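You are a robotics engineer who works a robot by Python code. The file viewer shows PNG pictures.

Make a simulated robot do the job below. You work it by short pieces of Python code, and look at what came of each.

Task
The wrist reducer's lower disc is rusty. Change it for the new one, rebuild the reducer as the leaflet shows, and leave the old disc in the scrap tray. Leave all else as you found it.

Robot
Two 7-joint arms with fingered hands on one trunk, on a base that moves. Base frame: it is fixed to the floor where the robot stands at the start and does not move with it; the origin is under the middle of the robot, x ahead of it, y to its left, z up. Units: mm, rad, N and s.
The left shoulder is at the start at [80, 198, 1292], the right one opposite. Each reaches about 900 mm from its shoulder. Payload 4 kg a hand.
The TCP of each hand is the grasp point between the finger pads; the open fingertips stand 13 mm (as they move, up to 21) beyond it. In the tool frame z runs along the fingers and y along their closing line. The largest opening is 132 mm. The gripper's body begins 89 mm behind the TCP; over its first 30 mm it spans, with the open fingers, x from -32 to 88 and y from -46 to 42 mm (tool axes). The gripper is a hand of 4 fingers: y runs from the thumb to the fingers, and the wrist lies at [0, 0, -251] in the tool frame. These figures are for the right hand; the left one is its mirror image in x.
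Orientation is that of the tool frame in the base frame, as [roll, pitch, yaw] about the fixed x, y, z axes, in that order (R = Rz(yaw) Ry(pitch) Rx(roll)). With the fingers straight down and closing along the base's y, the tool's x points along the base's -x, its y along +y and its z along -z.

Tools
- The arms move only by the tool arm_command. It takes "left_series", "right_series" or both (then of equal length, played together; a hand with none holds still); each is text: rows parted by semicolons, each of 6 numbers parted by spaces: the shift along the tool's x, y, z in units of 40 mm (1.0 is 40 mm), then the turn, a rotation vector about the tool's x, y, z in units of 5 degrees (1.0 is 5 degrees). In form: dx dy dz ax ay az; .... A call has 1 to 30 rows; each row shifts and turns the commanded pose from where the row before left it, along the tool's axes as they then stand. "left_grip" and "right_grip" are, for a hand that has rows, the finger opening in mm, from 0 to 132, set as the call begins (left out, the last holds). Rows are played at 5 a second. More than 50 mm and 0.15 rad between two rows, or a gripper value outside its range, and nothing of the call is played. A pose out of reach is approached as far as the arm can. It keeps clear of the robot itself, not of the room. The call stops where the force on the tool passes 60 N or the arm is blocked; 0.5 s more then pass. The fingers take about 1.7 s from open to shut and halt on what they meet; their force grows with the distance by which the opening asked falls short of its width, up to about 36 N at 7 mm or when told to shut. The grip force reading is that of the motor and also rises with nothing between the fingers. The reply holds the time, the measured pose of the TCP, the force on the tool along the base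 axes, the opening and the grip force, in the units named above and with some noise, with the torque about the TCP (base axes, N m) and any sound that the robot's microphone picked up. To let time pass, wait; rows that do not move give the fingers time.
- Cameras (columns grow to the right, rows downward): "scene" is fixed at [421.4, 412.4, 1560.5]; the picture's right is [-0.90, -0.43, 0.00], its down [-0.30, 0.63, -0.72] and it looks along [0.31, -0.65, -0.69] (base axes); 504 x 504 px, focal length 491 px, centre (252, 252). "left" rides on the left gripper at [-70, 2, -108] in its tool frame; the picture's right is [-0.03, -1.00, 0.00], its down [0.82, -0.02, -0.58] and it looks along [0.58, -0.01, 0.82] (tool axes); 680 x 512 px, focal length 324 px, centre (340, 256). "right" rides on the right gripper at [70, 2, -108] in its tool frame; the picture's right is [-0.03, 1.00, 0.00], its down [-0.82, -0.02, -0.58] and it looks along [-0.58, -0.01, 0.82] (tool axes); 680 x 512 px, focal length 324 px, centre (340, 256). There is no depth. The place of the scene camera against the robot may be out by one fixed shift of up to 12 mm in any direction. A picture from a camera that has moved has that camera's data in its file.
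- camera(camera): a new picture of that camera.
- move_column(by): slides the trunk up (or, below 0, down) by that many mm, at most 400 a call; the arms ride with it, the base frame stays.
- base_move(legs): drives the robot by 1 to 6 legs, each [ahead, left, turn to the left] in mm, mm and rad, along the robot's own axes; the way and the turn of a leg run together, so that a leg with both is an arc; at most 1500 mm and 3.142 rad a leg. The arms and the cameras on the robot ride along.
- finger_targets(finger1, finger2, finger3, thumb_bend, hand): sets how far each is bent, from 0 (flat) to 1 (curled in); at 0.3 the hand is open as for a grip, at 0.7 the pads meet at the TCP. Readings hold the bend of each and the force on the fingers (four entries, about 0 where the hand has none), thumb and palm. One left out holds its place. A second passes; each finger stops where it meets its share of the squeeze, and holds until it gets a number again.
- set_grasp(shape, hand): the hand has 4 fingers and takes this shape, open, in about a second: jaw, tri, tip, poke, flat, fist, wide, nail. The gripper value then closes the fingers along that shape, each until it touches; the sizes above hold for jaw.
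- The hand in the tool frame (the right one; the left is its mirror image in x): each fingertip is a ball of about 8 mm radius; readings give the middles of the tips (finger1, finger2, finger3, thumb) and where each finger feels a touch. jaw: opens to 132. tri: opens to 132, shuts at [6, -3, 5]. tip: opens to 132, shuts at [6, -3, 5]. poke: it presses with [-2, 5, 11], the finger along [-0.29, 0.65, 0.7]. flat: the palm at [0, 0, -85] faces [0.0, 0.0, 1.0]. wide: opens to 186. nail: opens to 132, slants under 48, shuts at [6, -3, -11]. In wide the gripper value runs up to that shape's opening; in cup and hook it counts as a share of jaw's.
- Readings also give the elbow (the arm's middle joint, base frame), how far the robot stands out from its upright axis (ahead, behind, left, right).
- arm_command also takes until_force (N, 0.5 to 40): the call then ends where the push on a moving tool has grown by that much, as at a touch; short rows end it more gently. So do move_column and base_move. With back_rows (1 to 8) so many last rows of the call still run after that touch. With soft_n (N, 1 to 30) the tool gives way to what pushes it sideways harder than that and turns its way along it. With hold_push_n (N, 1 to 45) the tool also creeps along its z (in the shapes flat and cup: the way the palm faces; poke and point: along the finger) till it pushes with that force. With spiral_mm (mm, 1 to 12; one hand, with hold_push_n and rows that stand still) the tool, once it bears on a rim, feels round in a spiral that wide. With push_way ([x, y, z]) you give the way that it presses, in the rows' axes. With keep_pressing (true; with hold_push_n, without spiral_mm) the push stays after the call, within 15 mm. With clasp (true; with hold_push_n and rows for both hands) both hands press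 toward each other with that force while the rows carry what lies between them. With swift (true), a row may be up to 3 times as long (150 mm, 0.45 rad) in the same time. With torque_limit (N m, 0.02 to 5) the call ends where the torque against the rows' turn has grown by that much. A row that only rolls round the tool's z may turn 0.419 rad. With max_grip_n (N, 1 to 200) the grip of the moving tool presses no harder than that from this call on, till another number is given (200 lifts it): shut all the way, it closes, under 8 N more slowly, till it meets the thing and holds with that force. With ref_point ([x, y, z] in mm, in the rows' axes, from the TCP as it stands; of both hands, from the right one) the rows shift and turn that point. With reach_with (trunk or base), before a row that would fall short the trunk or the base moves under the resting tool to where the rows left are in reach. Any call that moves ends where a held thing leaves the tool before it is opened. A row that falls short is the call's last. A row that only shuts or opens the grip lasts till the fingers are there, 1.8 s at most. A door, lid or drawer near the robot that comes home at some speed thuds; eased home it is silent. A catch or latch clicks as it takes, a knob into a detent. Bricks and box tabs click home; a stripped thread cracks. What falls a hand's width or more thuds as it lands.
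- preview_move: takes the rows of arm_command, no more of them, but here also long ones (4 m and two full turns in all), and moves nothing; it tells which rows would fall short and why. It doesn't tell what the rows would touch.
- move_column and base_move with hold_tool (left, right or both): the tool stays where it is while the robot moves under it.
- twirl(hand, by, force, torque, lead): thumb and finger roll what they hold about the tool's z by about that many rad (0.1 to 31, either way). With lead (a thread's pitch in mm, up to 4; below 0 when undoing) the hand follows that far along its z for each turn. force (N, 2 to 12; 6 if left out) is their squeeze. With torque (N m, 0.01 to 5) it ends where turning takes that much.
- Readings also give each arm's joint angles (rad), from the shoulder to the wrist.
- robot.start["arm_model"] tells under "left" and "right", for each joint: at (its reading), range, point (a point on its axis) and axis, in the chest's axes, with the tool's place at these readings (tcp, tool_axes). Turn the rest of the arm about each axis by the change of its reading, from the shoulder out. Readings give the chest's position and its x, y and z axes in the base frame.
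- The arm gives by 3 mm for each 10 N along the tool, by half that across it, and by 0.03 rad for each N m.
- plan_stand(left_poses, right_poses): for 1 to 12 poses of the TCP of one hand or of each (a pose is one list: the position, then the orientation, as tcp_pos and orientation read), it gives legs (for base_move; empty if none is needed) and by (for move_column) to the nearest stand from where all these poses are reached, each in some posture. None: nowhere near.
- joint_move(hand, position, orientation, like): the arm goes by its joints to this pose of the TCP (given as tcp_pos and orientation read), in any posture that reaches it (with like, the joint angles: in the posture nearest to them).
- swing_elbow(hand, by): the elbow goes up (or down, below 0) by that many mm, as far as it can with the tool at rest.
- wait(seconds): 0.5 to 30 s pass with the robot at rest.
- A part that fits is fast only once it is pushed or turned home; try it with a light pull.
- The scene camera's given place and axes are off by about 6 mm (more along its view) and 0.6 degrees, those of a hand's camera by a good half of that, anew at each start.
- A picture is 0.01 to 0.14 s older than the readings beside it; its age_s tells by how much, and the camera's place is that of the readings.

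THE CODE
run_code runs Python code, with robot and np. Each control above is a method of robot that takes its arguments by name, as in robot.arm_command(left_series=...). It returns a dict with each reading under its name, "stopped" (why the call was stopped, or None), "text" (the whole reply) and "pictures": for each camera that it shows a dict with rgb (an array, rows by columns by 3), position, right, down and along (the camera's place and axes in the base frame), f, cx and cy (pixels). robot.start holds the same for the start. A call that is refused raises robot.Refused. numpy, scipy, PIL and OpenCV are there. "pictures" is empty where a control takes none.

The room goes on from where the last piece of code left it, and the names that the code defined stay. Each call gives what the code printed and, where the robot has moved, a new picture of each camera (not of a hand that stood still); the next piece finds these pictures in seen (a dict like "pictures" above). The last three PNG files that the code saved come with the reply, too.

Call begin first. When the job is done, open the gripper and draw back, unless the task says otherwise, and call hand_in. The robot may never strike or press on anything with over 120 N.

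Request:
begin()

```text
The code runs in /workdir/runs/start0.
time: 0.0
left_tcp_pos: [387.9, 14.1, 954.9]
left_orientation: [3.141, 0.0, -3.14]
left_ft_force: [-0.2, -0.3, 0.8]
left_moment: [-0.02, -0.02, 0.02]
left_width: 131.6
left_finger_force: 0.0
left_shape: jaw
left_bend: [0.3, 0.3, 0.3, 0.3]
left_finger forces: [0.0, 0.0, 0.0, 0.0, 0.0, 0.1]
left_fingertips: [[-17.9, 74.7, 5.0], [18.4, 74.0, 4.7], [18.7, -74.4, 5.3], [-17.5, -73.4, 4.7]]
left_joint angles: [-0.536, -0.579, 1.606, 1.033, 1.855, 2.852, -2.321]
left_elbow: [142.0, 163.5, 1094.8]
right_tcp_pos: [376.1, -372.7, 955.1]
right_orientation: [3.14, 0.001, -3.141]
right_ft_force: [-0.1, 0.1, 0.5]
right_moment: [-0.03, 0.0, -0.02]
right_width: 132.0
right_finger_force: 0.1
right_shape: jaw
right_bend: [0.3, 0.3, 0.3, 0.3]
right_finger forces: [0.0, 0.0, 0.0, 0.0, 0.0, 0.0]
right_fingertips: [[17.9, 73.1, 5.2], [-18.3, 74.4, 3.4], [-18.4, -74.1, 4.5], [18.0, -73.6, 5.2]]
right_joint angles: [0.536, -0.656, 1.63, 1.087, 1.848, 2.861, -0.258]
right_elbow: [130.2, -226.1, 1095.2]
trunk travel left (down, up): [-702.0, 138.0]
robot x, y, heading: [-0.6, 1.5, -0.003]
stands out: [483.0, 275.0, 322.0, 456.0]
chest position: [2.6, -1.1, 1292.7]
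chest axes: [[1.0, 0.0, -0.0013], [0.0, 1.0, 0.0007], [0.0013, -0.0007, 1.0]]
at 0 s; pictures: scene, right, left
```

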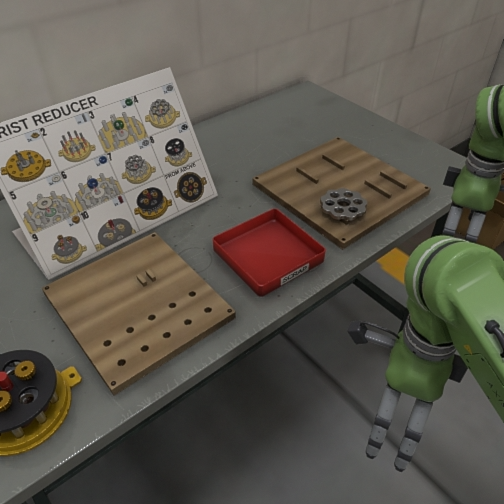

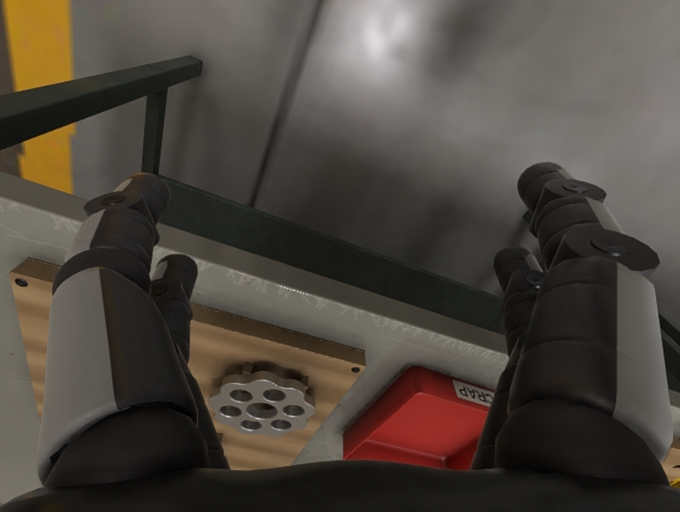

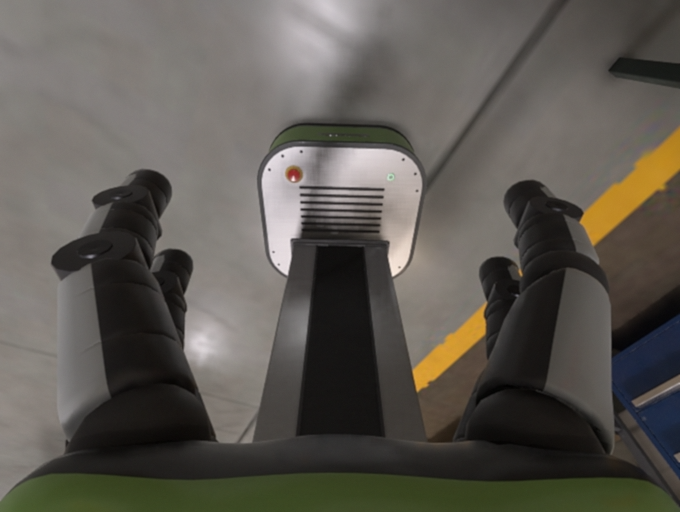

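```python
import numpy as np, cv2
from PIL import Image
st=robot.start
print([k for k in st.keys()])
for c,p in st['pictures'].items():
    print(c,{k:(v if k!='rgb' else v.shape) for k,v in p.items()})
print(st['arm_model'])
im=Image.fromarray(st['pictures']['scene']['rgb'])
im.crop((0,60,230,290)).resize((1150,1150),Image.LANCZOS).save('leaf.png')
im.resize((1260,1260),Image.LANCZOS).save('scene.png')
import time
```

```text
['stopped', 'text', 'time', 'left_tcp_pos', 'left_orientation', 'left_ft_force', 'left_moment', 'left_width', 'left_finger_force', 'left_shape', 'left_bend', 'left_finger forces', 'left_fingertips', 'left_joint angles', 'left_elbow', 'right_tcp_pos', 'right_orientation', 'right_ft_force', 'right_moment', 'right_width', 'right_finger_force', 'right_shape', 'right_bend', 'right_finger forces', 'right_fingertips', 'right_joint angles', 'right_elbow', 'trunk travel left (down, up)', 'robot x, y, heading', 'stands out', 'chest position', 'chest axes', 'pictures', 'arm_model']
scene {'position': array([ 421.4,  412.4, 1560.5]), 'right': array([-0.9017, -0.4324,  0.    ]), 'down': array([-0.3004,  0.6265, -0.7192]), 'along': array([ 0.311 , -0.6485, -0.6948]), 'f': 490.8, 'cx': 252.0, 'cy': 252.0, 'age_s': 0.091, 'rgb': (504, 504, 3)}
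right {'position': array([ 305.3, -371.3, 1062.6]), 'right': array([0.0257, 0.9997, 0.0017]), 'down': array([ 0.8153, -0.022 ,  0.5786]), 'along': array([ 0.5784, -0.0134, -0.8156]), 'f': 323.7, 'cx': 340.0, 'cy': 256.0, 'age_s': 0.029, 'rgb': (512, 680, 3)}
left {'position': array([ 459.6,   15.3, 1063.4]), 'right': array([ 2.240e-02, -9.998e-01,  1.000e-04]), 'down': array([-0.8156, -0.0182,  0.5782]), 'along': array([-0.5781, -0.013 , -0.8159]), 'f': 323.7, 'cx': 340.0, 'cy': 256.0, 'age_s': 0.046, 'rgb': (512, 680, 3)}
{'left': {'at': [-0.53564, -0.57927, 1.6057, 1.03271, 1.85546, 2.851, -2.32094], 'range': [[-1.8675, 1.8675], [-1.15192, 2.16421], [-0.45379, 1.65806], [0.03491, 2.56563], [-2.86234, 2.86234], [-2.86234, 2.86234], [-3.00197, 3.00197]], 'point': [[78.2, 198.5, 100.1], [78.3, 198.4, 0.1], [-0.5, 245.3, -140.6], [139.1, 162.4, -196.5], [227.8, 109.7, -182.4], [385.2, 16.3, -84.8], [385.4, 16.2, -154.8]], 'axis': [[-0.0013, 0.0007, 1.0], [-0.5104, -0.8599, 0.0], [-0.5104, -0.8599, 0.0], [-0.5104, -0.8599, 0.0], [-0.7589, 0.4504, -0.4704], [-0.5916, 0.6339, 0.4982], [-0.002, 0.0013, 1.0]], 'slides': [False, False, False, False, False, False, False], 'tcp': [385.8, 16.0, -336.1], 'tool_axes': [[-1.0, -0.0005, -0.002], [-0.0005, 1.0, -0.0013], [0.002, -0.0013, -1.0]]}, 'right': {'at': [0.53512, -0.65642, 1.63031, 1.08751, 1.84761, 2.8599, -0.25831], 'range': [[-1.8675, 1.8675], [-1.15192, 2.16421], [-0.45379, 1.65806], [0.03491, 2.56563], [-2.86234, 2.86234], [-2.86234, 2.86234], [-3.00197, 3.00197]], 'point': [[78.2, -196.6, 100.4], [78.3, -196.6, 0.4], [-9.7, -144.5, -132.8], [127.3, -225.6, -197.2], [216.0, -278.2, -182.8], [373.3, -371.5, -84.8], [373.5, -371.5, -154.8]], 'axis': [[0.0013, -0.0007, -1.0], [-0.5099, -0.8602, 0.0], [-0.5099, -0.8602, 0.0],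 [-0.5099, -0.8602, 0.0], [0.7582, -0.4494, 0.4725], [0.8384, -0.2218, -0.4978], [0.0026, -0.0008, -1.0]], 'slides': [False, False, False, False, False, False, False], 'tcp': [374.0, -371.7, -336.1], 'tool_axes': [[-1.0, 0.0003, -0.0026], [0.0003, 1.0, -0.0008], [0.0026, -0.0008, -1.0]]}}
at 0 s; pictures: leaf.png, scene.png
```

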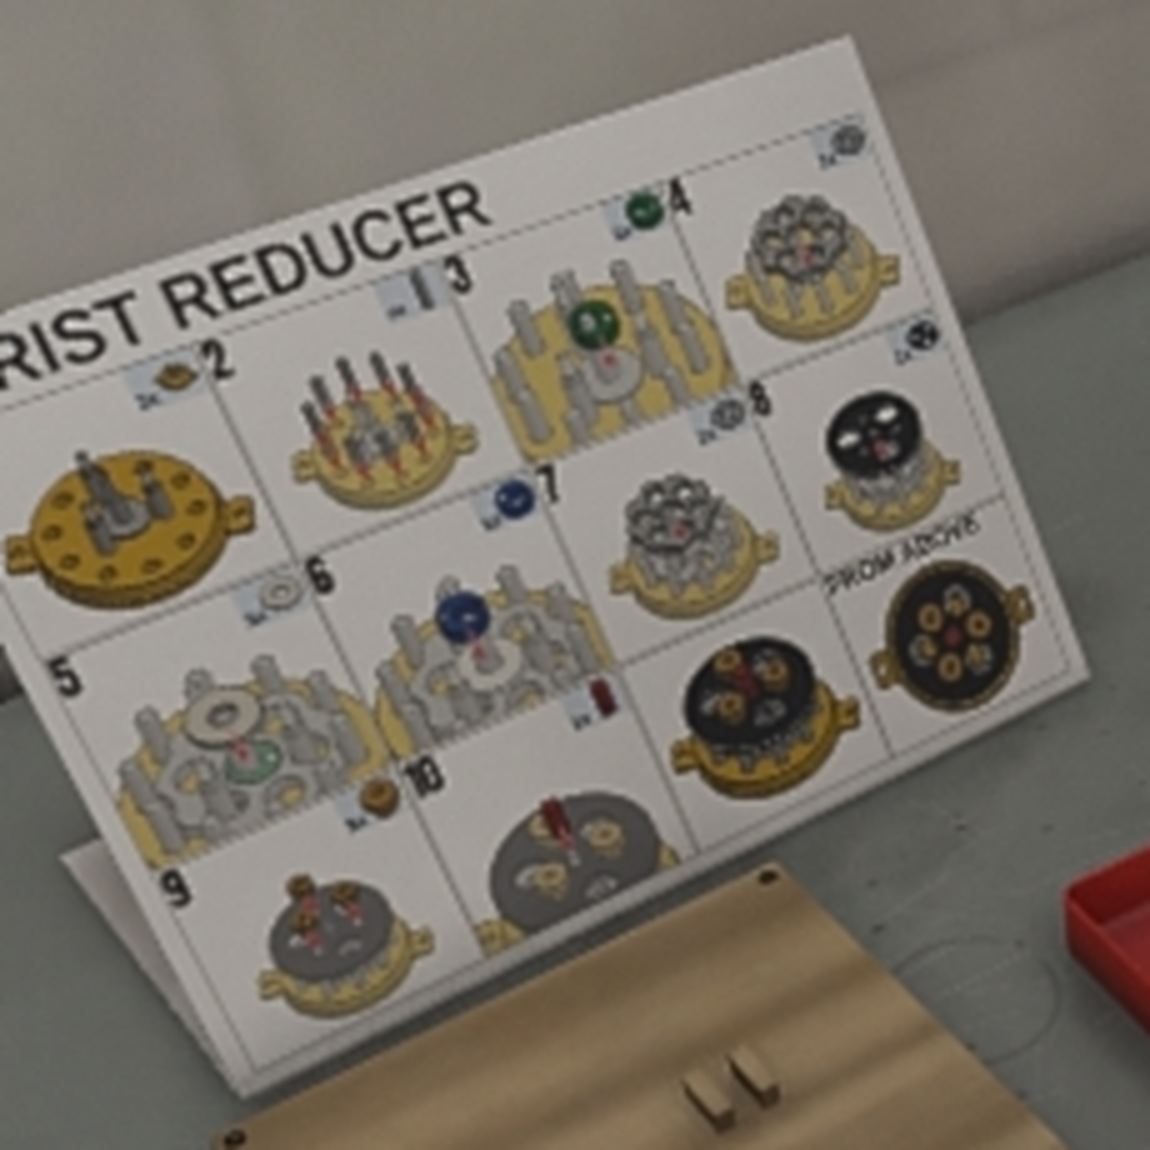

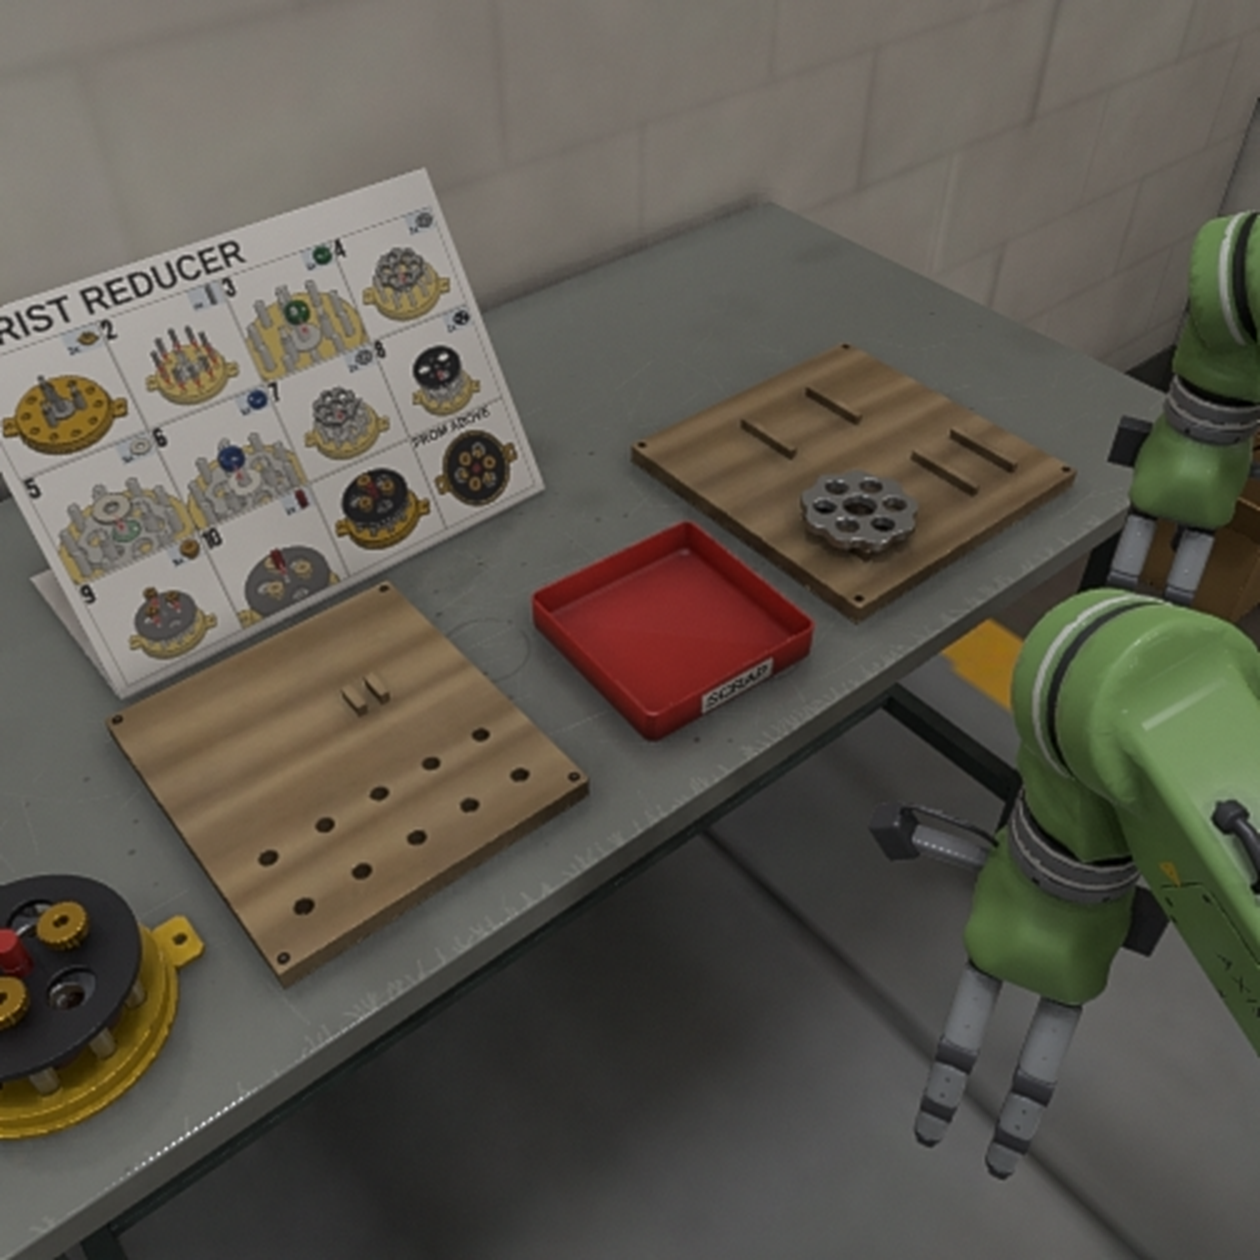

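```python
from scipy.spatial.transform import Rotation as Rot
np.set_printoptions(precision=2,suppress=True,linewidth=160)
def ray(p,u,v):
    d=np.array(p['along'])+np.array(p['right'])*(u-p['cx'])/p['f']+np.array(p['down'])*(v-p['cy'])/p['f']
    return np.array(p['position'],float),d/np.linalg.norm(d)
def onz(p,u,v,z):
    o,d=ray(p,u,v); return o+d*(z-o[2])/d[2]
def proj(p,X):
    X=np.atleast_2d(X)-np.array(p['position'])
    z=X@np.array(p['along'])
    return np.stack([p['cx']+p['f']*(X@np.array(p['right']))/z,p['cy']+p['f']*(X@np.array(p['down']))/z],-1)
def tri(obs):
    A=np.zeros((3,3));b=np.zeros(3)
    for p,u,v in obs:
        o,d=ray(p,u,v);M=np.eye(3)-np.outer(d,d);A+=M;b+=M@o
    X=np.linalg.solve(A,b)
    return X,[proj(p,X)[0]-[u,v] for p,u,v in obs]
S0=st['pictures']['scene'];R0=st['pictures']['right']
print('disc',tri([(S0,343.5,202.5),(R0,262,410)]))
print('screw',tri([(S0,343.5,239.5),(R0,355,370)]))
print('screw',tri([(S0,426.5,188),(R0,21,283)]))
for n,(u,v) in dict(red=(2,378),b1=(113,383),b2=(230,310),b3=(153,235),b4=(47,288),edge1=(40,470),edge2=(440,215),tray=(270,250),l1=(48,278),l2=(217,196),corner=(305,80)).items():
    print(n,onz(S0,u,v,790),onz(S0,u,v,760))
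```

```text
disc (array([ 611.46, -453.59,  885.87]), [array([-0.01, -2.06]), array([ 2.99, -4.19])])
screw (array([ 579.51, -360.76,  864.07]), [array([-0.53, -2.21]), array([ 2.42, -4.41])])
screw (array([ 456.28, -612.54,  870.25]), [array([ 0.44, -2.36]), array([ 8.16, -4.62])])
red [1028.72  178.11  790.  ] [1052.36  168.99  760.  ]
b1 [843.85 100.62 790.  ] [860.3   88.49 760.  ]
b2 [ 733.55 -136.07  790.  ] [ 745.71 -157.42  760.  ]
b3 [1000.28 -258.14  790.  ] [1022.82 -284.25  760.  ]
b4 [1107.42  -22.49  790.  ] [1134.13  -39.42  760.  ]
edge1 [852.18 273.04 790.  ] [868.95 267.61 760.  ]
edge2 [ 407.27 -623.66  790.  ] [ 406.72 -663.99  760.  ]
tray [ 732.28 -330.31  790.  ] [ 744.38 -359.22  760.  ]
l1 [1125.64  -45.53  790.  ] [1153.06  -63.36  760.  ]
l2 [ 936.43 -454.18  790.  ] [ 956.48 -487.92  760.  ]
corner [  976.36 -1179.47   790.  ] [  997.97 -1241.45   760.  ]
at 0 s; pictures: none, as the robot has not moved
```

```python
for n,(u,v,z) in dict(red=(2,375,930),ear=(72,376,858),b1=(113,383,867),b2=(230,310,867),b3=(153,235,867),b4=(47,288,867),edge1=(60,463,850),edge2=(440,212,850),tray=(270,255,850),l1=(48,278,850),l2=(217,196,850),corner=(305,80,850)).items():
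    print(n,onz(S0,u,v,z))
def topview(p,cx,cy,z,half,res,ang=0):
    n=int(2*half/res)
    g=(np.arange(n)-n/2+0.5)*res
    a,b=np.meshgrid(g,g)  # a: cols (to the right = -y'), b rows (down = -x')
    xx=-b;yy=-a
    X=np.stack([cx+np.cos(ang)*xx-np.sin(ang)*yy,cy+np.sin(ang)*xx+np.cos(ang)*yy,np.full_like(xx,z)],-1).reshape(-1,3)
    uv=proj(p,X).astype(np.float32).reshape(n,n,2)
    return cv2.remap(p['rgb'],uv[...,0]-0.5,uv[...,1]-0.5,cv2.INTER_CUBIC)
Image.fromarray(topview(S0,700,-200,860,600,1.0)).save('top.png')
```

```text
red [922.19 216.96 930.  ]
ear [874.88 146.6  858.  ]
b1 [801.63 131.78 867.  ]
b2 [702.36 -81.26 867.  ]
b3 [ 942.43 -191.13  867.  ]
b4 [1038.87   20.97  867.  ]
edge1 [799.72 263.78 850.  ]
edge2 [ 410.33 -553.85  850.  ]
tray [ 701.96 -258.81  850.  ]
l1 [1070.8    -9.87  850.  ]
l2 [ 896.32 -386.7   850.  ]
corner [  933.15 -1055.51   850.  ]
at 0 s; pictures: top.png
```

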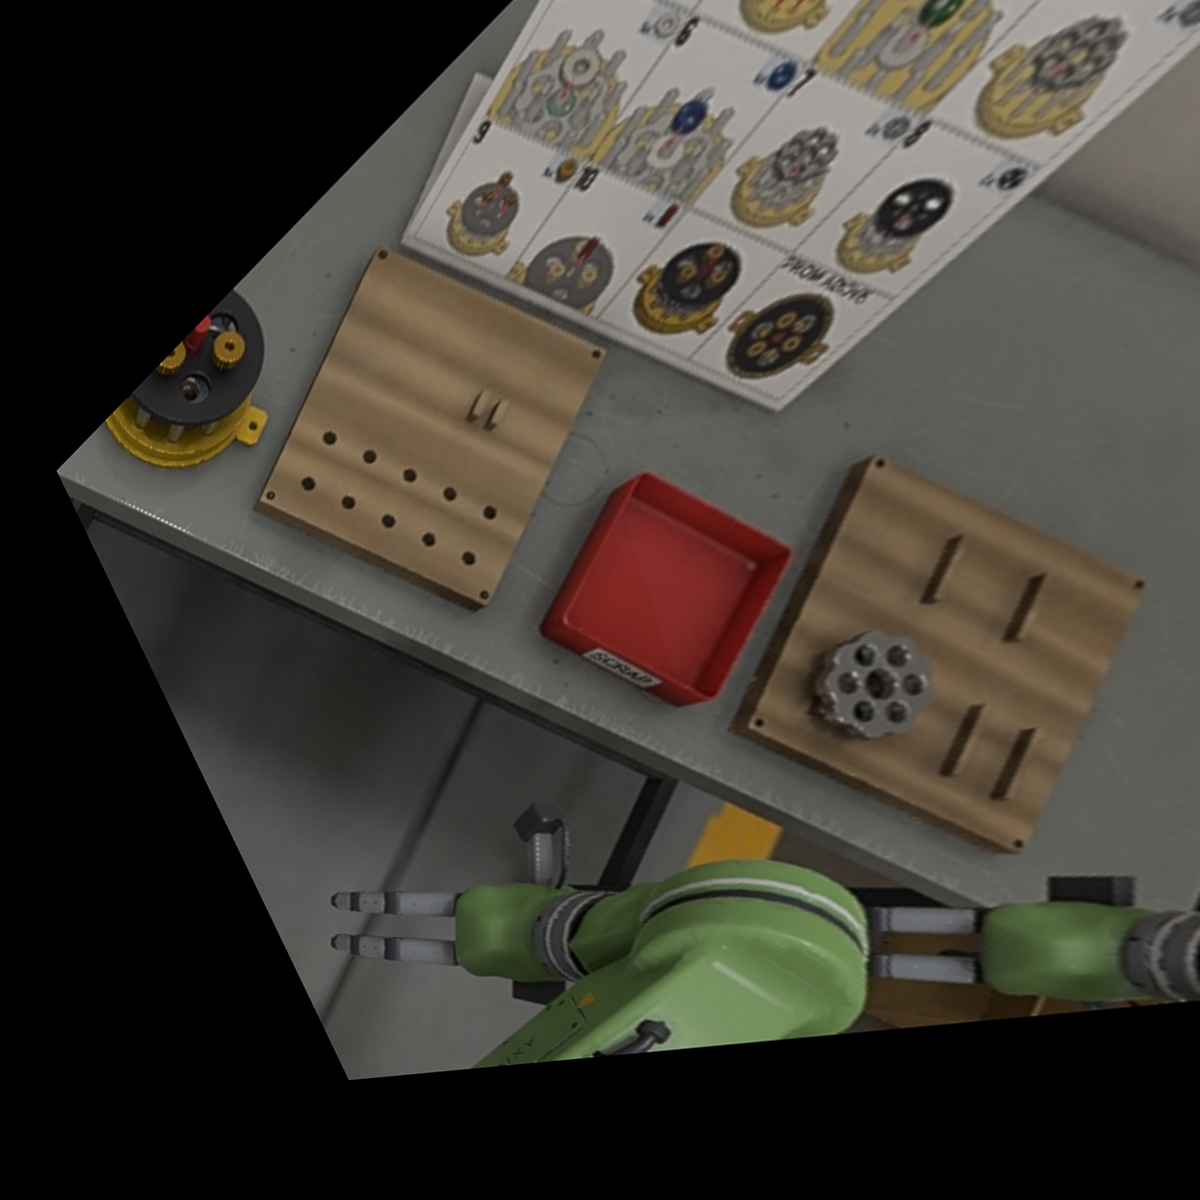

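```python
import pickle,os
LAST={}
def upd(r):
    global LAST
    if 'left_tcp_pos' in r or 'right_tcp_pos' in r:
        LAST.update({k:v for k,v in r.items() if k not in('pictures',)})
    return r
upd(st)
def Rm(o): return Rot.from_euler('xyz',o).as_matrix()
def pose(h): return np.array(LAST[h+'_tcp_pos'],float),Rm(LAST[h+'_orientation'])
def brief(r,h=None):
    hs=[h] if h else ['left','right']
    s='t=%.1f stop=%s'%(r.get('time',-1),r.get('stopped'))
    for k in hs:
        if k+'_tcp_pos' in r:
            s+='\n %s p=%s o=%s F=%s M=%s w=%s gf=%s'%(k,r[k+'_tcp_pos'],r[k+'_orientation'],r[k+'_ft_force'],r[k+'_moment'],r[k+'_width'],r[k+'_finger_force'])
    print(s)
r=upd(robot.move_column(by=110)); print(r['text'])
r=upd(robot.base_move(legs=[[0,0,-0.44]])); print(r['text'])
```

```text
time: 1.9
left_tcp_pos: [389.5, 14.1, 1066.0]
left_orientation: [3.141, 0.0, -3.14]
left_ft_force: [0.5, 0.0, 0.0]
left_moment: [0.02, -0.01, 0.01]
left_width: 131.6
left_finger_force: 0.1
left_shape: jaw
left_bend: [0.3, 0.3, 0.3, 0.3]
left_finger forces: [0.0, 0.0, 0.1, 0.0, 0.0, 0.0]
left_fingertips: [[-17.9, 74.7, 5.0], [18.4, 74.0, 4.7], [18.7, -74.4, 5.3], [-17.5, -73.4, 4.7]]
left_joint angles: [-0.534, -0.586, 1.641, 1.005, 1.859, 2.847, -2.318]
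left_elbow: [139.6, 161.8, 1206.3]
right_tcp_pos: [375.8, -373.4, 1064.2]
right_orientation: [3.138, 0.001, -3.141]
right_ft_force: [-1.4, 0.1, 0.8]
right_moment: [0.01, 0.04, 0.02]
right_width: 132.0
right_finger_force: 0.1
right_shape: jaw
right_bend: [0.3, 0.3, 0.3, 0.3]
right_finger forces: [0.0, 0.1, 0.1, 0.1, 0.1, 0.0]
right_fingertips: [[17.9, 73.1, 5.2], [-18.3, 74.4, 3.4], [-18.4, -74.1, 4.5], [18.0, -73.6, 5.2]]
right_joint angles: [0.536, -0.668, 1.67, 1.056, 1.862, 2.845, -0.244]
right_elbow: [131.6, -225.4, 1209.0]
trunk travel left (down, up): [-812.0, 28.0]
robot x, y, heading: [-0.6, 1.5, -0.003]
stands out: [484.0, 275.0, 322.0, 456.0]
chest position: [2.1, -0.9, 1397.7]
chest axes: [[1.0, 0.0, -0.0014], [0.0, 1.0, 0.0007], [0.0014, -0.0007, 1.0]]
time: 3.8
left_tcp_pos: [358.0, -153.1, 1065.4]
left_orientation: [-3.142, -0.002, 2.699]
left_ft_force: [0.4, 0.8, 0.1]
left_moment: [0.02, -0.01, -0.04]
left_width: 131.6
left_finger_force: 0.0
left_shape: jaw
left_bend: [0.3, 0.3, 0.3, 0.3]
left_finger forces: [0.1, 0.0, 0.0, 0.1, 0.0, 0.0]
left_fingertips: [[-17.9, 74.7, 5.0], [18.4, 74.0, 4.7], [18.7, -74.4, 5.3], [-17.5, -73.4, 4.7]]
left_joint angles: [-0.536, -0.588, 1.644, 1.002, 1.857, 2.848, -2.32]
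left_elbow: [196.1, 86.8, 1207.0]
right_tcp_pos: [181.2, -497.9, 1063.9]
right_orientation: [3.139, -0.002, 2.7]
right_ft_force: [-0.1, 0.0, -0.3]
right_moment: [0.01, 0.0, 0.04]
right_width: 132.0
right_finger_force: 0.1
right_shape: jaw
right_bend: [0.3, 0.3, 0.3, 0.3]
right_finger forces: [0.1, 0.1, 0.0, 0.1, 0.1, 0.0]
right_fingertips: [[17.9, 73.1, 5.2], [-18.3, 74.4, 3.4], [-18.4, -74.1, 4.5], [18.0, -73.6, 5.2]]
right_joint angles: [0.536, -0.672, 1.672, 1.056, 1.861, 2.847, -0.246]
right_elbow: [19.6, -258.7, 1206.4]
trunk travel left (down, up): [-807.0, 33.0]
robot x, y, heading: [4.5, 2.5, -0.441]
stands out: [484.0, 275.0, 323.0, 456.0]
chest position: [1.9, -1.1, 1397.7]
chest axes: [[0.904, -0.4274, -0.0015], [0.4274, 0.904, 0.0003], [0.0012, -0.0009, 1.0]]
at 4 s; pictures: scene, right, left
```

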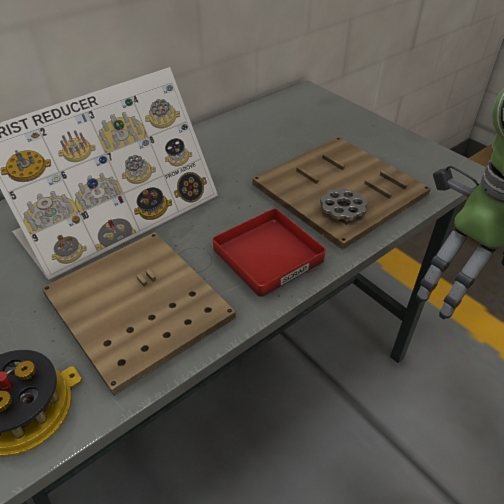

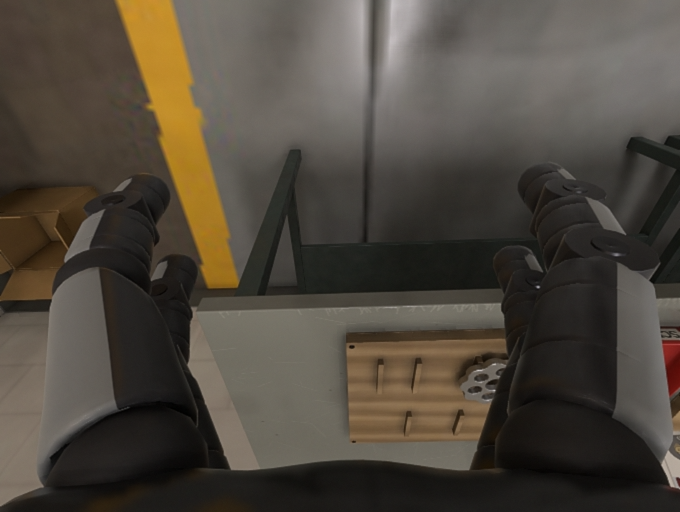

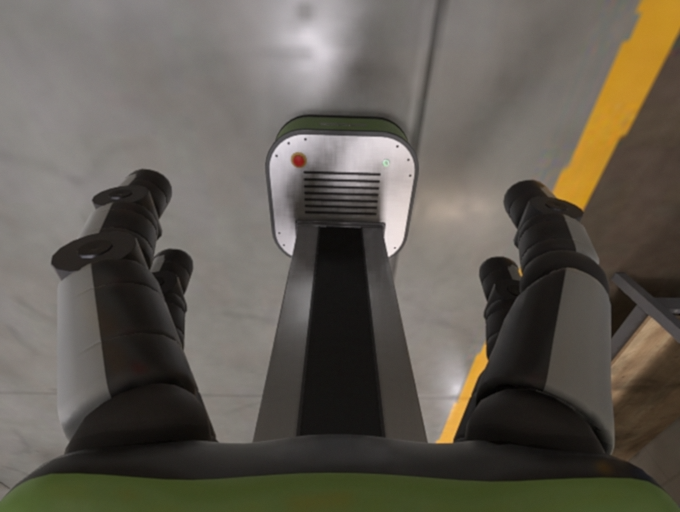

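```python
p=seen['right']
for n,(u,v) in dict(leg1=(295,150),leg2=(632,143)).items():
    X=onz(p,u,v,0); print(n,X, X[0]*.905-X[1]*.426, X[0]*.426+X[1]*.905)
p=seen['left']
for z in (0,100,200): 
    X=onz(p,340,116,z); print('basefront',X[0]*.905-X[1]*.426)
r=upd(robot.base_move(legs=[[0,450,0],[200,0,0]])); print(r['text'])
```

```text
leg1 [ 367.7  -772.27    0.  ] 661.7541645706481 -542.2622422041293
leg2 [886.18 312.91   0.  ] 668.6912272007883 660.6998736029009
basefront 210.8186036741221
basefront 232.02327076601188
basefront 253.22793785790168
time: 8.5
left_tcp_pos: [729.0, 160.8, 1063.4]
left_orientation: [3.14, -0.003, 2.699]
left_ft_force: [-0.2, -0.3, 0.1]
left_moment: [-0.04, 0.02, 0.01]
left_width: 131.6
left_finger_force: 0.1
left_shape: jaw
left_bend: [0.3, 0.3, 0.3, 0.3]
left_finger forces: [0.0, 0.0, 0.1, 0.0, 0.0, 0.0]
left_fingertips: [[-17.9, 74.7, 5.0], [18.4, 74.0, 4.7], [18.7, -74.4, 5.3], [-17.5, -73.4, 4.7]]
left_joint angles: [-0.534, -0.586, 1.642, 1.0, 1.857, 2.848, -2.32]
left_elbow: [565.2, 399.0, 1207.6]
right_tcp_pos: [551.5, -184.7, 1064.1]
right_orientation: [3.139, -0.003, 2.698]
right_ft_force: [0.5, 0.2, 0.3]
right_moment: [-0.01, 0.02, -0.01]
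right_width: 132.0
right_finger_force: 0.0
right_shape: jaw
right_bend: [0.3, 0.3, 0.3, 0.3]
right_finger forces: [0.0, 0.0, 0.1, 0.1, 0.1, 0.1]
right_fingertips: [[17.9, 73.1, 5.2], [-18.3, 74.4, 3.4], [-18.4, -74.1, 4.5], [18.0, -73.6, 5.2]]
right_joint angles: [0.536, -0.67, 1.672, 1.054, 1.861, 2.847, -0.246]
right_elbow: [391.5, 56.0, 1208.1]
trunk travel left (down, up): [-807.0, 33.0]
robot x, y, heading: [368.9, 317.6, -0.442]
stands out: [486.0, 275.0, 322.0, 456.0]
chest position: [373.0, 312.0, 1398.0]
chest axes: [[0.9035, -0.4286, -0.0033], [0.4287, 0.9035, 0.0007], [0.0027, -0.0021, 1.0]]
at 8 s; pictures: scene, right, left
```

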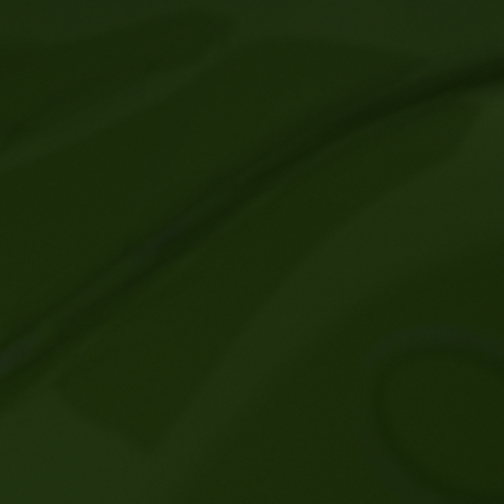

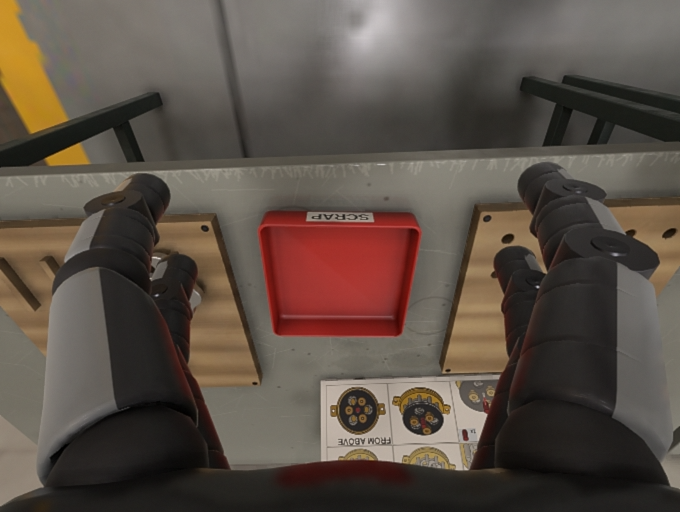

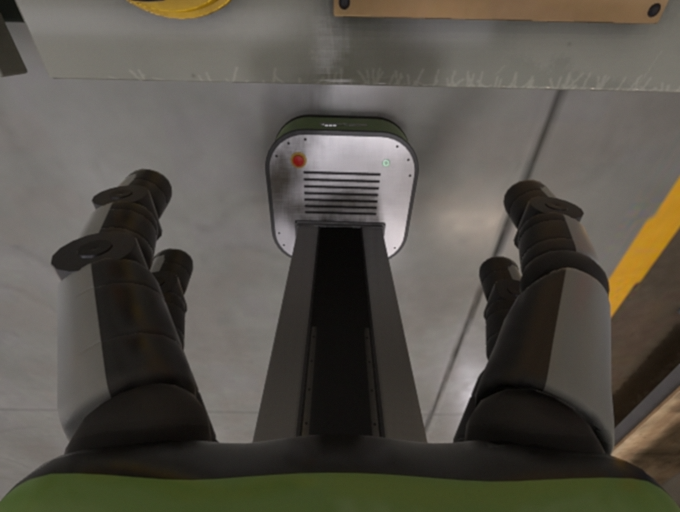

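```python
HD=-0.44
RT=Rot.from_euler('z',HD).as_matrix()   # table frame (u into table, w left, z) -> base
def T2B(p): return RT@np.array(p,float)
def B2T(p): return np.array(p,float)@RT
def Rdown(yaw=0,tilt=0,roll=0):
    # yaw 0: tool x = -u, y = +w, z down. tilt>0: fingers lean toward tool -x
    R=RT@Rot.from_euler('z',yaw).as_matrix()@np.diag([-1.,1,-1])
    return R@Rot.from_euler('y',-tilt).as_matrix()@Rot.from_euler('x',roll).as_matrix()
def mkrows(p0,R0,p1,R1,step=30,astep=0.12,n=None):
    d=p1-p0; rv=Rot.from_matrix(R0.T@R1).as_rotvec()
    if n is None: n=max(1,int(np.ceil(max(np.linalg.norm(d)/step,np.linalg.norm(rv)/astep))))
    rows=[];R=R0.copy();dR=Rot.from_rotvec(rv/n).as_matrix()
    for i in range(n):
        rows.append(np.r_[R.T@d/n/40,np.degrees(rv/n)/5]);R=R@dR
    return rows
def fmt(rows): return '; '.join(' '.join('%.5f'%x for x in r) for r in rows)
def cmd(h,rows,grip=None,**kw):
    a={h+'_series':fmt(rows)}
    if grip is not None: a[h+'_grip']=grip
    return upd(robot.arm_command(**a,**kw))
def goto(h,pT,R=None,grip=None,step=30,astep=0.12,quiet=False,**kw):
    p0,R0=pose(h); R=R0 if R is None else R
    rows=mkrows(p0,R0,T2B(pT),R,step,astep)
    for i in range(0,len(rows),30):
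        r=cmd(h,rows[i:i+30],grip,**kw)
        if r['stopped']: break
    if not quiet: show(h,r)
    return r
def show(h,r=None):
    p,R=pose(h)
    Rr=RT.T@R
    yaw=np.arctan2(-Rr[1,0],-Rr[0,0])
    print('%s T=%s yaw=%.1f zax=%s F=%s M=%s w=%s gf=%s stop=%s'%(h,B2T(p),np.degrees(yaw),np.round(Rr[:,2],3).tolist(),B2T(LAST[h+'_ft_force']).round(1),B2T(LAST[h+'_moment']).round(2),LAST[h+'_width'],LAST[h+'_finger_force'],r['stopped'] if r else None))
def prev(h,pT,R):
    p0,R0=pose(h)
    r=robot.preview_move(**{h+'_series':fmt(mkrows(p0,R0,T2B(pT),R,n=10))}); return r['text']
AM=st['arm_model']
def fk(h,q):
    m=AM[h];R=np.eye(3);t=np.zeros(3);pts=[]
    for i in range(7):
        a=np.array(m['axis'][i]);a=a/np.linalg.norm(a);c=np.array(m['point'][i])
        Ri=Rot.from_rotvec(a*(q[i]-m['at'][i])).as_matrix()
        pts.append(R@c+t)
        t=R@(c-Ri@c)+t;R=R@Ri
    return R@np.array(m['tcp'])+t,R@np.array(m['tool_axes']).T,pts
L=[]
for i in range(8):
    r=upd(robot.wait(seconds=0.5)); L.append(r['left_tcp_pos']+r['left_orientation']+r['right_tcp_pos']+r['right_orientation'])
print(np.array2string(np.array(L),precision=3))
show('left');show('right')
print(B2T(LAST['chest position']))
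print(robot.wait(seconds=0.5)['text'])
```

```text
[[ 725.6    161.1   1065.1     -3.142   -0.002    2.697  548.7   -184.5   1065.2      3.139    0.       2.698]
 [ 725.2    161.3   1065.3     -3.142    0.       2.697  548.3   -184.2   1065.3      3.139    0.       2.698]
 [ 725.8    161.    1065.      -3.142   -0.002    2.697  548.9   -184.5   1065.       3.139   -0.002    2.698]
 [ 725.8    161.    1065.      -3.142   -0.002    2.697  548.9   -184.5   1065.       3.139   -0.002    2.698]
 [ 725.7    161.1   1065.1     -3.142   -0.002    2.697  548.8   -184.4   1065.1      3.139   -0.002    2.698]
 [ 725.7    161.1   1065.1     -3.142   -0.002    2.697  548.8   -184.4   1065.1      3.139   -0.002    2.698]
 [ 725.7    161.1   1065.1     -3.142   -0.002    2.697  548.8   -184.4   1065.1      3.139   -0.002    2.698]
 [ 725.7    161.1   1065.1     -3.142   -0.002    2.697  548.8   -184.4   1065.1      3.139   -0.002    2.698]]
left T=[ 587.96  454.86 1065.1 ] yaw=-0.3 zax=[-0.002, 0.0, -1.0] F=[ 0.   0.7 -0.1] M=[-0.03  0.03 -0.02] w=131.6 gf=0.2 stop=None
right T=[ 575.07   66.92 1065.1 ] yaw=-0.2 zax=[-0.002, 0.003, -1.0] F=[ 0.2 -0.1 -0.6] M=[-0.01  0.02  0.04] w=132.0 gf=0.1 stop=None
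[ 201.9   441.44 1397.7 ]
time: 13.1
left_tcp_pos: [725.7, 161.1, 1065.1]
left_orientation: [-3.142, -0.002, 2.697]
left_ft_force: [-1.1, 0.0, -0.2]
left_mean force: [0.07, 0.04, 0.05]
left_moment: [0.01, -0.01, 0.03]
left_width: 131.6
left_finger_force: 0.1
left_shape: jaw
left_bend: [0.3, 0.3, 0.3, 0.3]
left_finger forces: [0.0, 0.0, 0.0, 0.1, 0.0, 0.1]
left_fingertips: [[-17.9, 74.7, 5.0], [18.4, 74.0, 4.7], [18.7, -74.4, 5.3], [-17.5, -73.4, 4.7]]
left_joint angles: [-0.536, -0.588, 1.644, 1.002, 1.857, 2.848, -2.32]
left_elbow: [565.2, 399.0, 1207.6]
right_tcp_pos: [548.8, -184.4, 1065.1]
right_orientation: [3.139, -0.002, 2.698]
right_ft_force: [0.5, 0.2, 0.0]
right_mean force: [-0.18, 0.08, 0.06]
right_moment: [0.01, -0.03, 0.01]
right_width: 132.0
right_finger_force: 0.0
right_shape: jaw
right_bend: [0.3, 0.3, 0.3, 0.3]
right_finger forces: [0.0, 0.0, 0.1, 0.0, 0.1, 0.0]
right_fingertips: [[17.9, 73.1, 5.2], [-18.3, 74.4, 3.4], [-18.4, -74.1, 4.5], [18.0, -73.6, 5.2]]
right_joint angles: [0.536, -0.67, 1.67, 1.056, 1.861, 2.845, -0.244]
right_elbow: [386.1, 54.2, 1206.2]
trunk travel left (down, up): [-807.0, 33.0]
robot x, y, heading: [368.7, 317.6, -0.442]
stands out: [484.0, 275.0, 323.0, 456.0]
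chest position: [370.7, 313.4, 1397.7]
chest axes: [[0.9035, -0.4287, -0.0013], [0.4287, 0.9035, 0.0007], [0.0009, -0.0012, 1.0]]
at 13 s; pictures: scene
```

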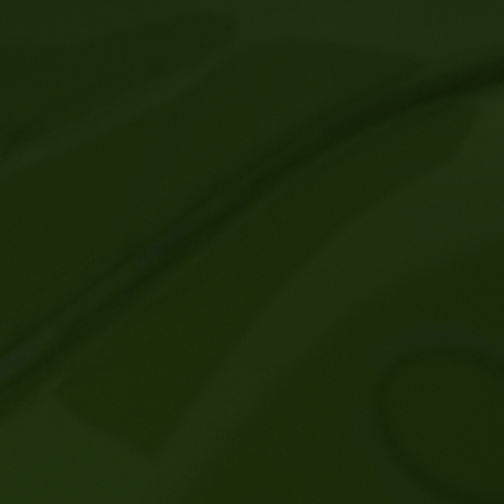

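```python
r=upd(robot.set_grasp(shape='wide',hand='right'))
print(prev('right',[760,200,1080],Rdown(0,np.radians(25))))
print(prev('left',[740,590,1100],Rdown(0,0)))
print(prev('left',[740,590,1100],Rdown(np.pi*0.99,0)))
print(prev('left',[740,590,1100],Rdown(-np.pi*0.99,0)))
```

```text
every row is in reach
right fingertips at the last pose, as now bent (base frame): [[796.0, -41.0, 1083.0], [826.0, -55.0, 1099.0], [740.0, -238.0, 1099.0], [709.0, -223.0, 1086.0]]
every row is in reach
left fingertips at the last pose, as now bent (base frame): [[968.0, 279.0, 1096.0], [936.0, 295.0, 1096.0], [873.0, 161.0, 1096.0], [906.0, 145.0, 1096.0]]
every row is in reach
left fingertips at the last pose, as now bent (base frame): [[871.0, 162.0, 1096.0], [904.0, 146.0, 1096.0], [970.0, 278.0, 1096.0], [938.0, 294.0, 1096.0]]
left hand would fall short: row 3, 4, 5, 6, 7, 8, 9, 10 (row 3: joint 3, 7 at its end (1 is at the shoulder); short by 20.0 mm and 0.297 rad; another posture of the arm reaches the last pose; with reach_with the robot looks for a place from which the rows are in reach)
left fingertips at the last pose, as now bent (base frame): [[875.0, 159.0, 1096.0], [908.0, 145.0, 1096.0], [967.0, 281.0, 1096.0], [934.0, 295.0, 1096.0]]
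at 14 s; pictures: scene, right
```

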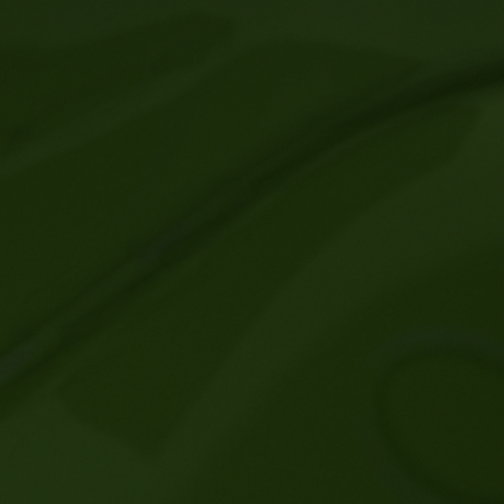

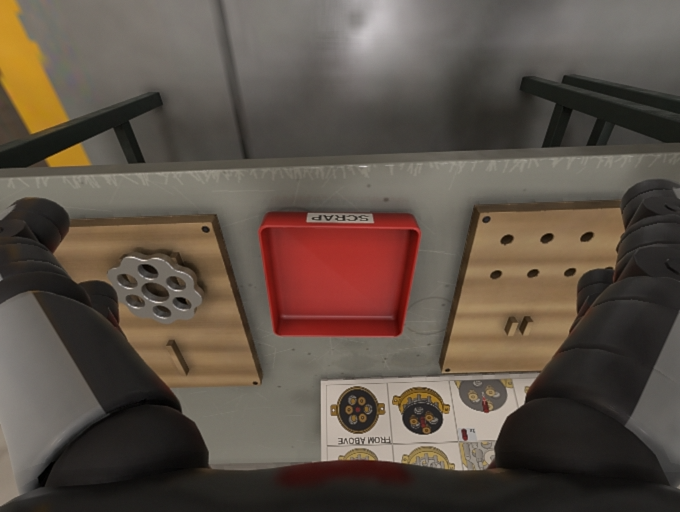

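```python
r=upd(robot.set_grasp(shape='wide',hand='left'))
goto('left',[680,590,1080],Rdown(np.radians(90)))
goto('left',[680,590,1060],Rdown(np.radians(180)))
goto('right',[800,230,1070],Rdown(0,np.radians(25)))
print(LAST['left_joint angles'],LAST['right_joint angles'])
PICS={}
def snap(h,name,rot=True,save=True,scale=2):
    r=upd(robot.camera(camera=h)); p=r['pictures'][h]
    p['tcp']=pose(h) if h!='scene' else None
    PICS[name]=p
    if save:
        im=Image.fromarray(p['rgb'])
        if rot and h!='scene': im=im.rotate(180)
        im.resize((im.width*scale,im.height*scale),Image.LANCZOS).save(name+'.png')
    return p
snap('right','leaf1');snap('left','red1')
```

```text
left T=[ 679.52  590.47 1081.9 ] yaw=90.2 zax=[0.004, 0.004, -1.0] F=[-0.2  0.1  0.1] M=[ 0.    0.   -0.04] w=185.0 gf=0.1 stop=None
left T=[ 679.69  592.22 1058.5 ] yaw=-179.9 zax=[-0.0, 0.002, -1.0] F=[-0.2 -0.2 -0.9] M=[-0.01 -0.    0.  ] w=185.0 gf=0.0 stop=None
right T=[ 798.06  229.26 1070.2 ] yaw=-0.1 zax=[0.42, -0.003, -0.908] F=[-0.9 -1.2  0. ] M=[0.02 0.03 0.01] w=185.1 gf=0.1 stop=None
[-0.115, -0.318, 1.428, 0.956, 1.833, 2.876, 0.375] [0.03, -0.063, 0.932, 1.321, 2.382, 2.187, 0.775]
at 25 s; pictures: scene, right, left, leaf1.png, red1.png
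```

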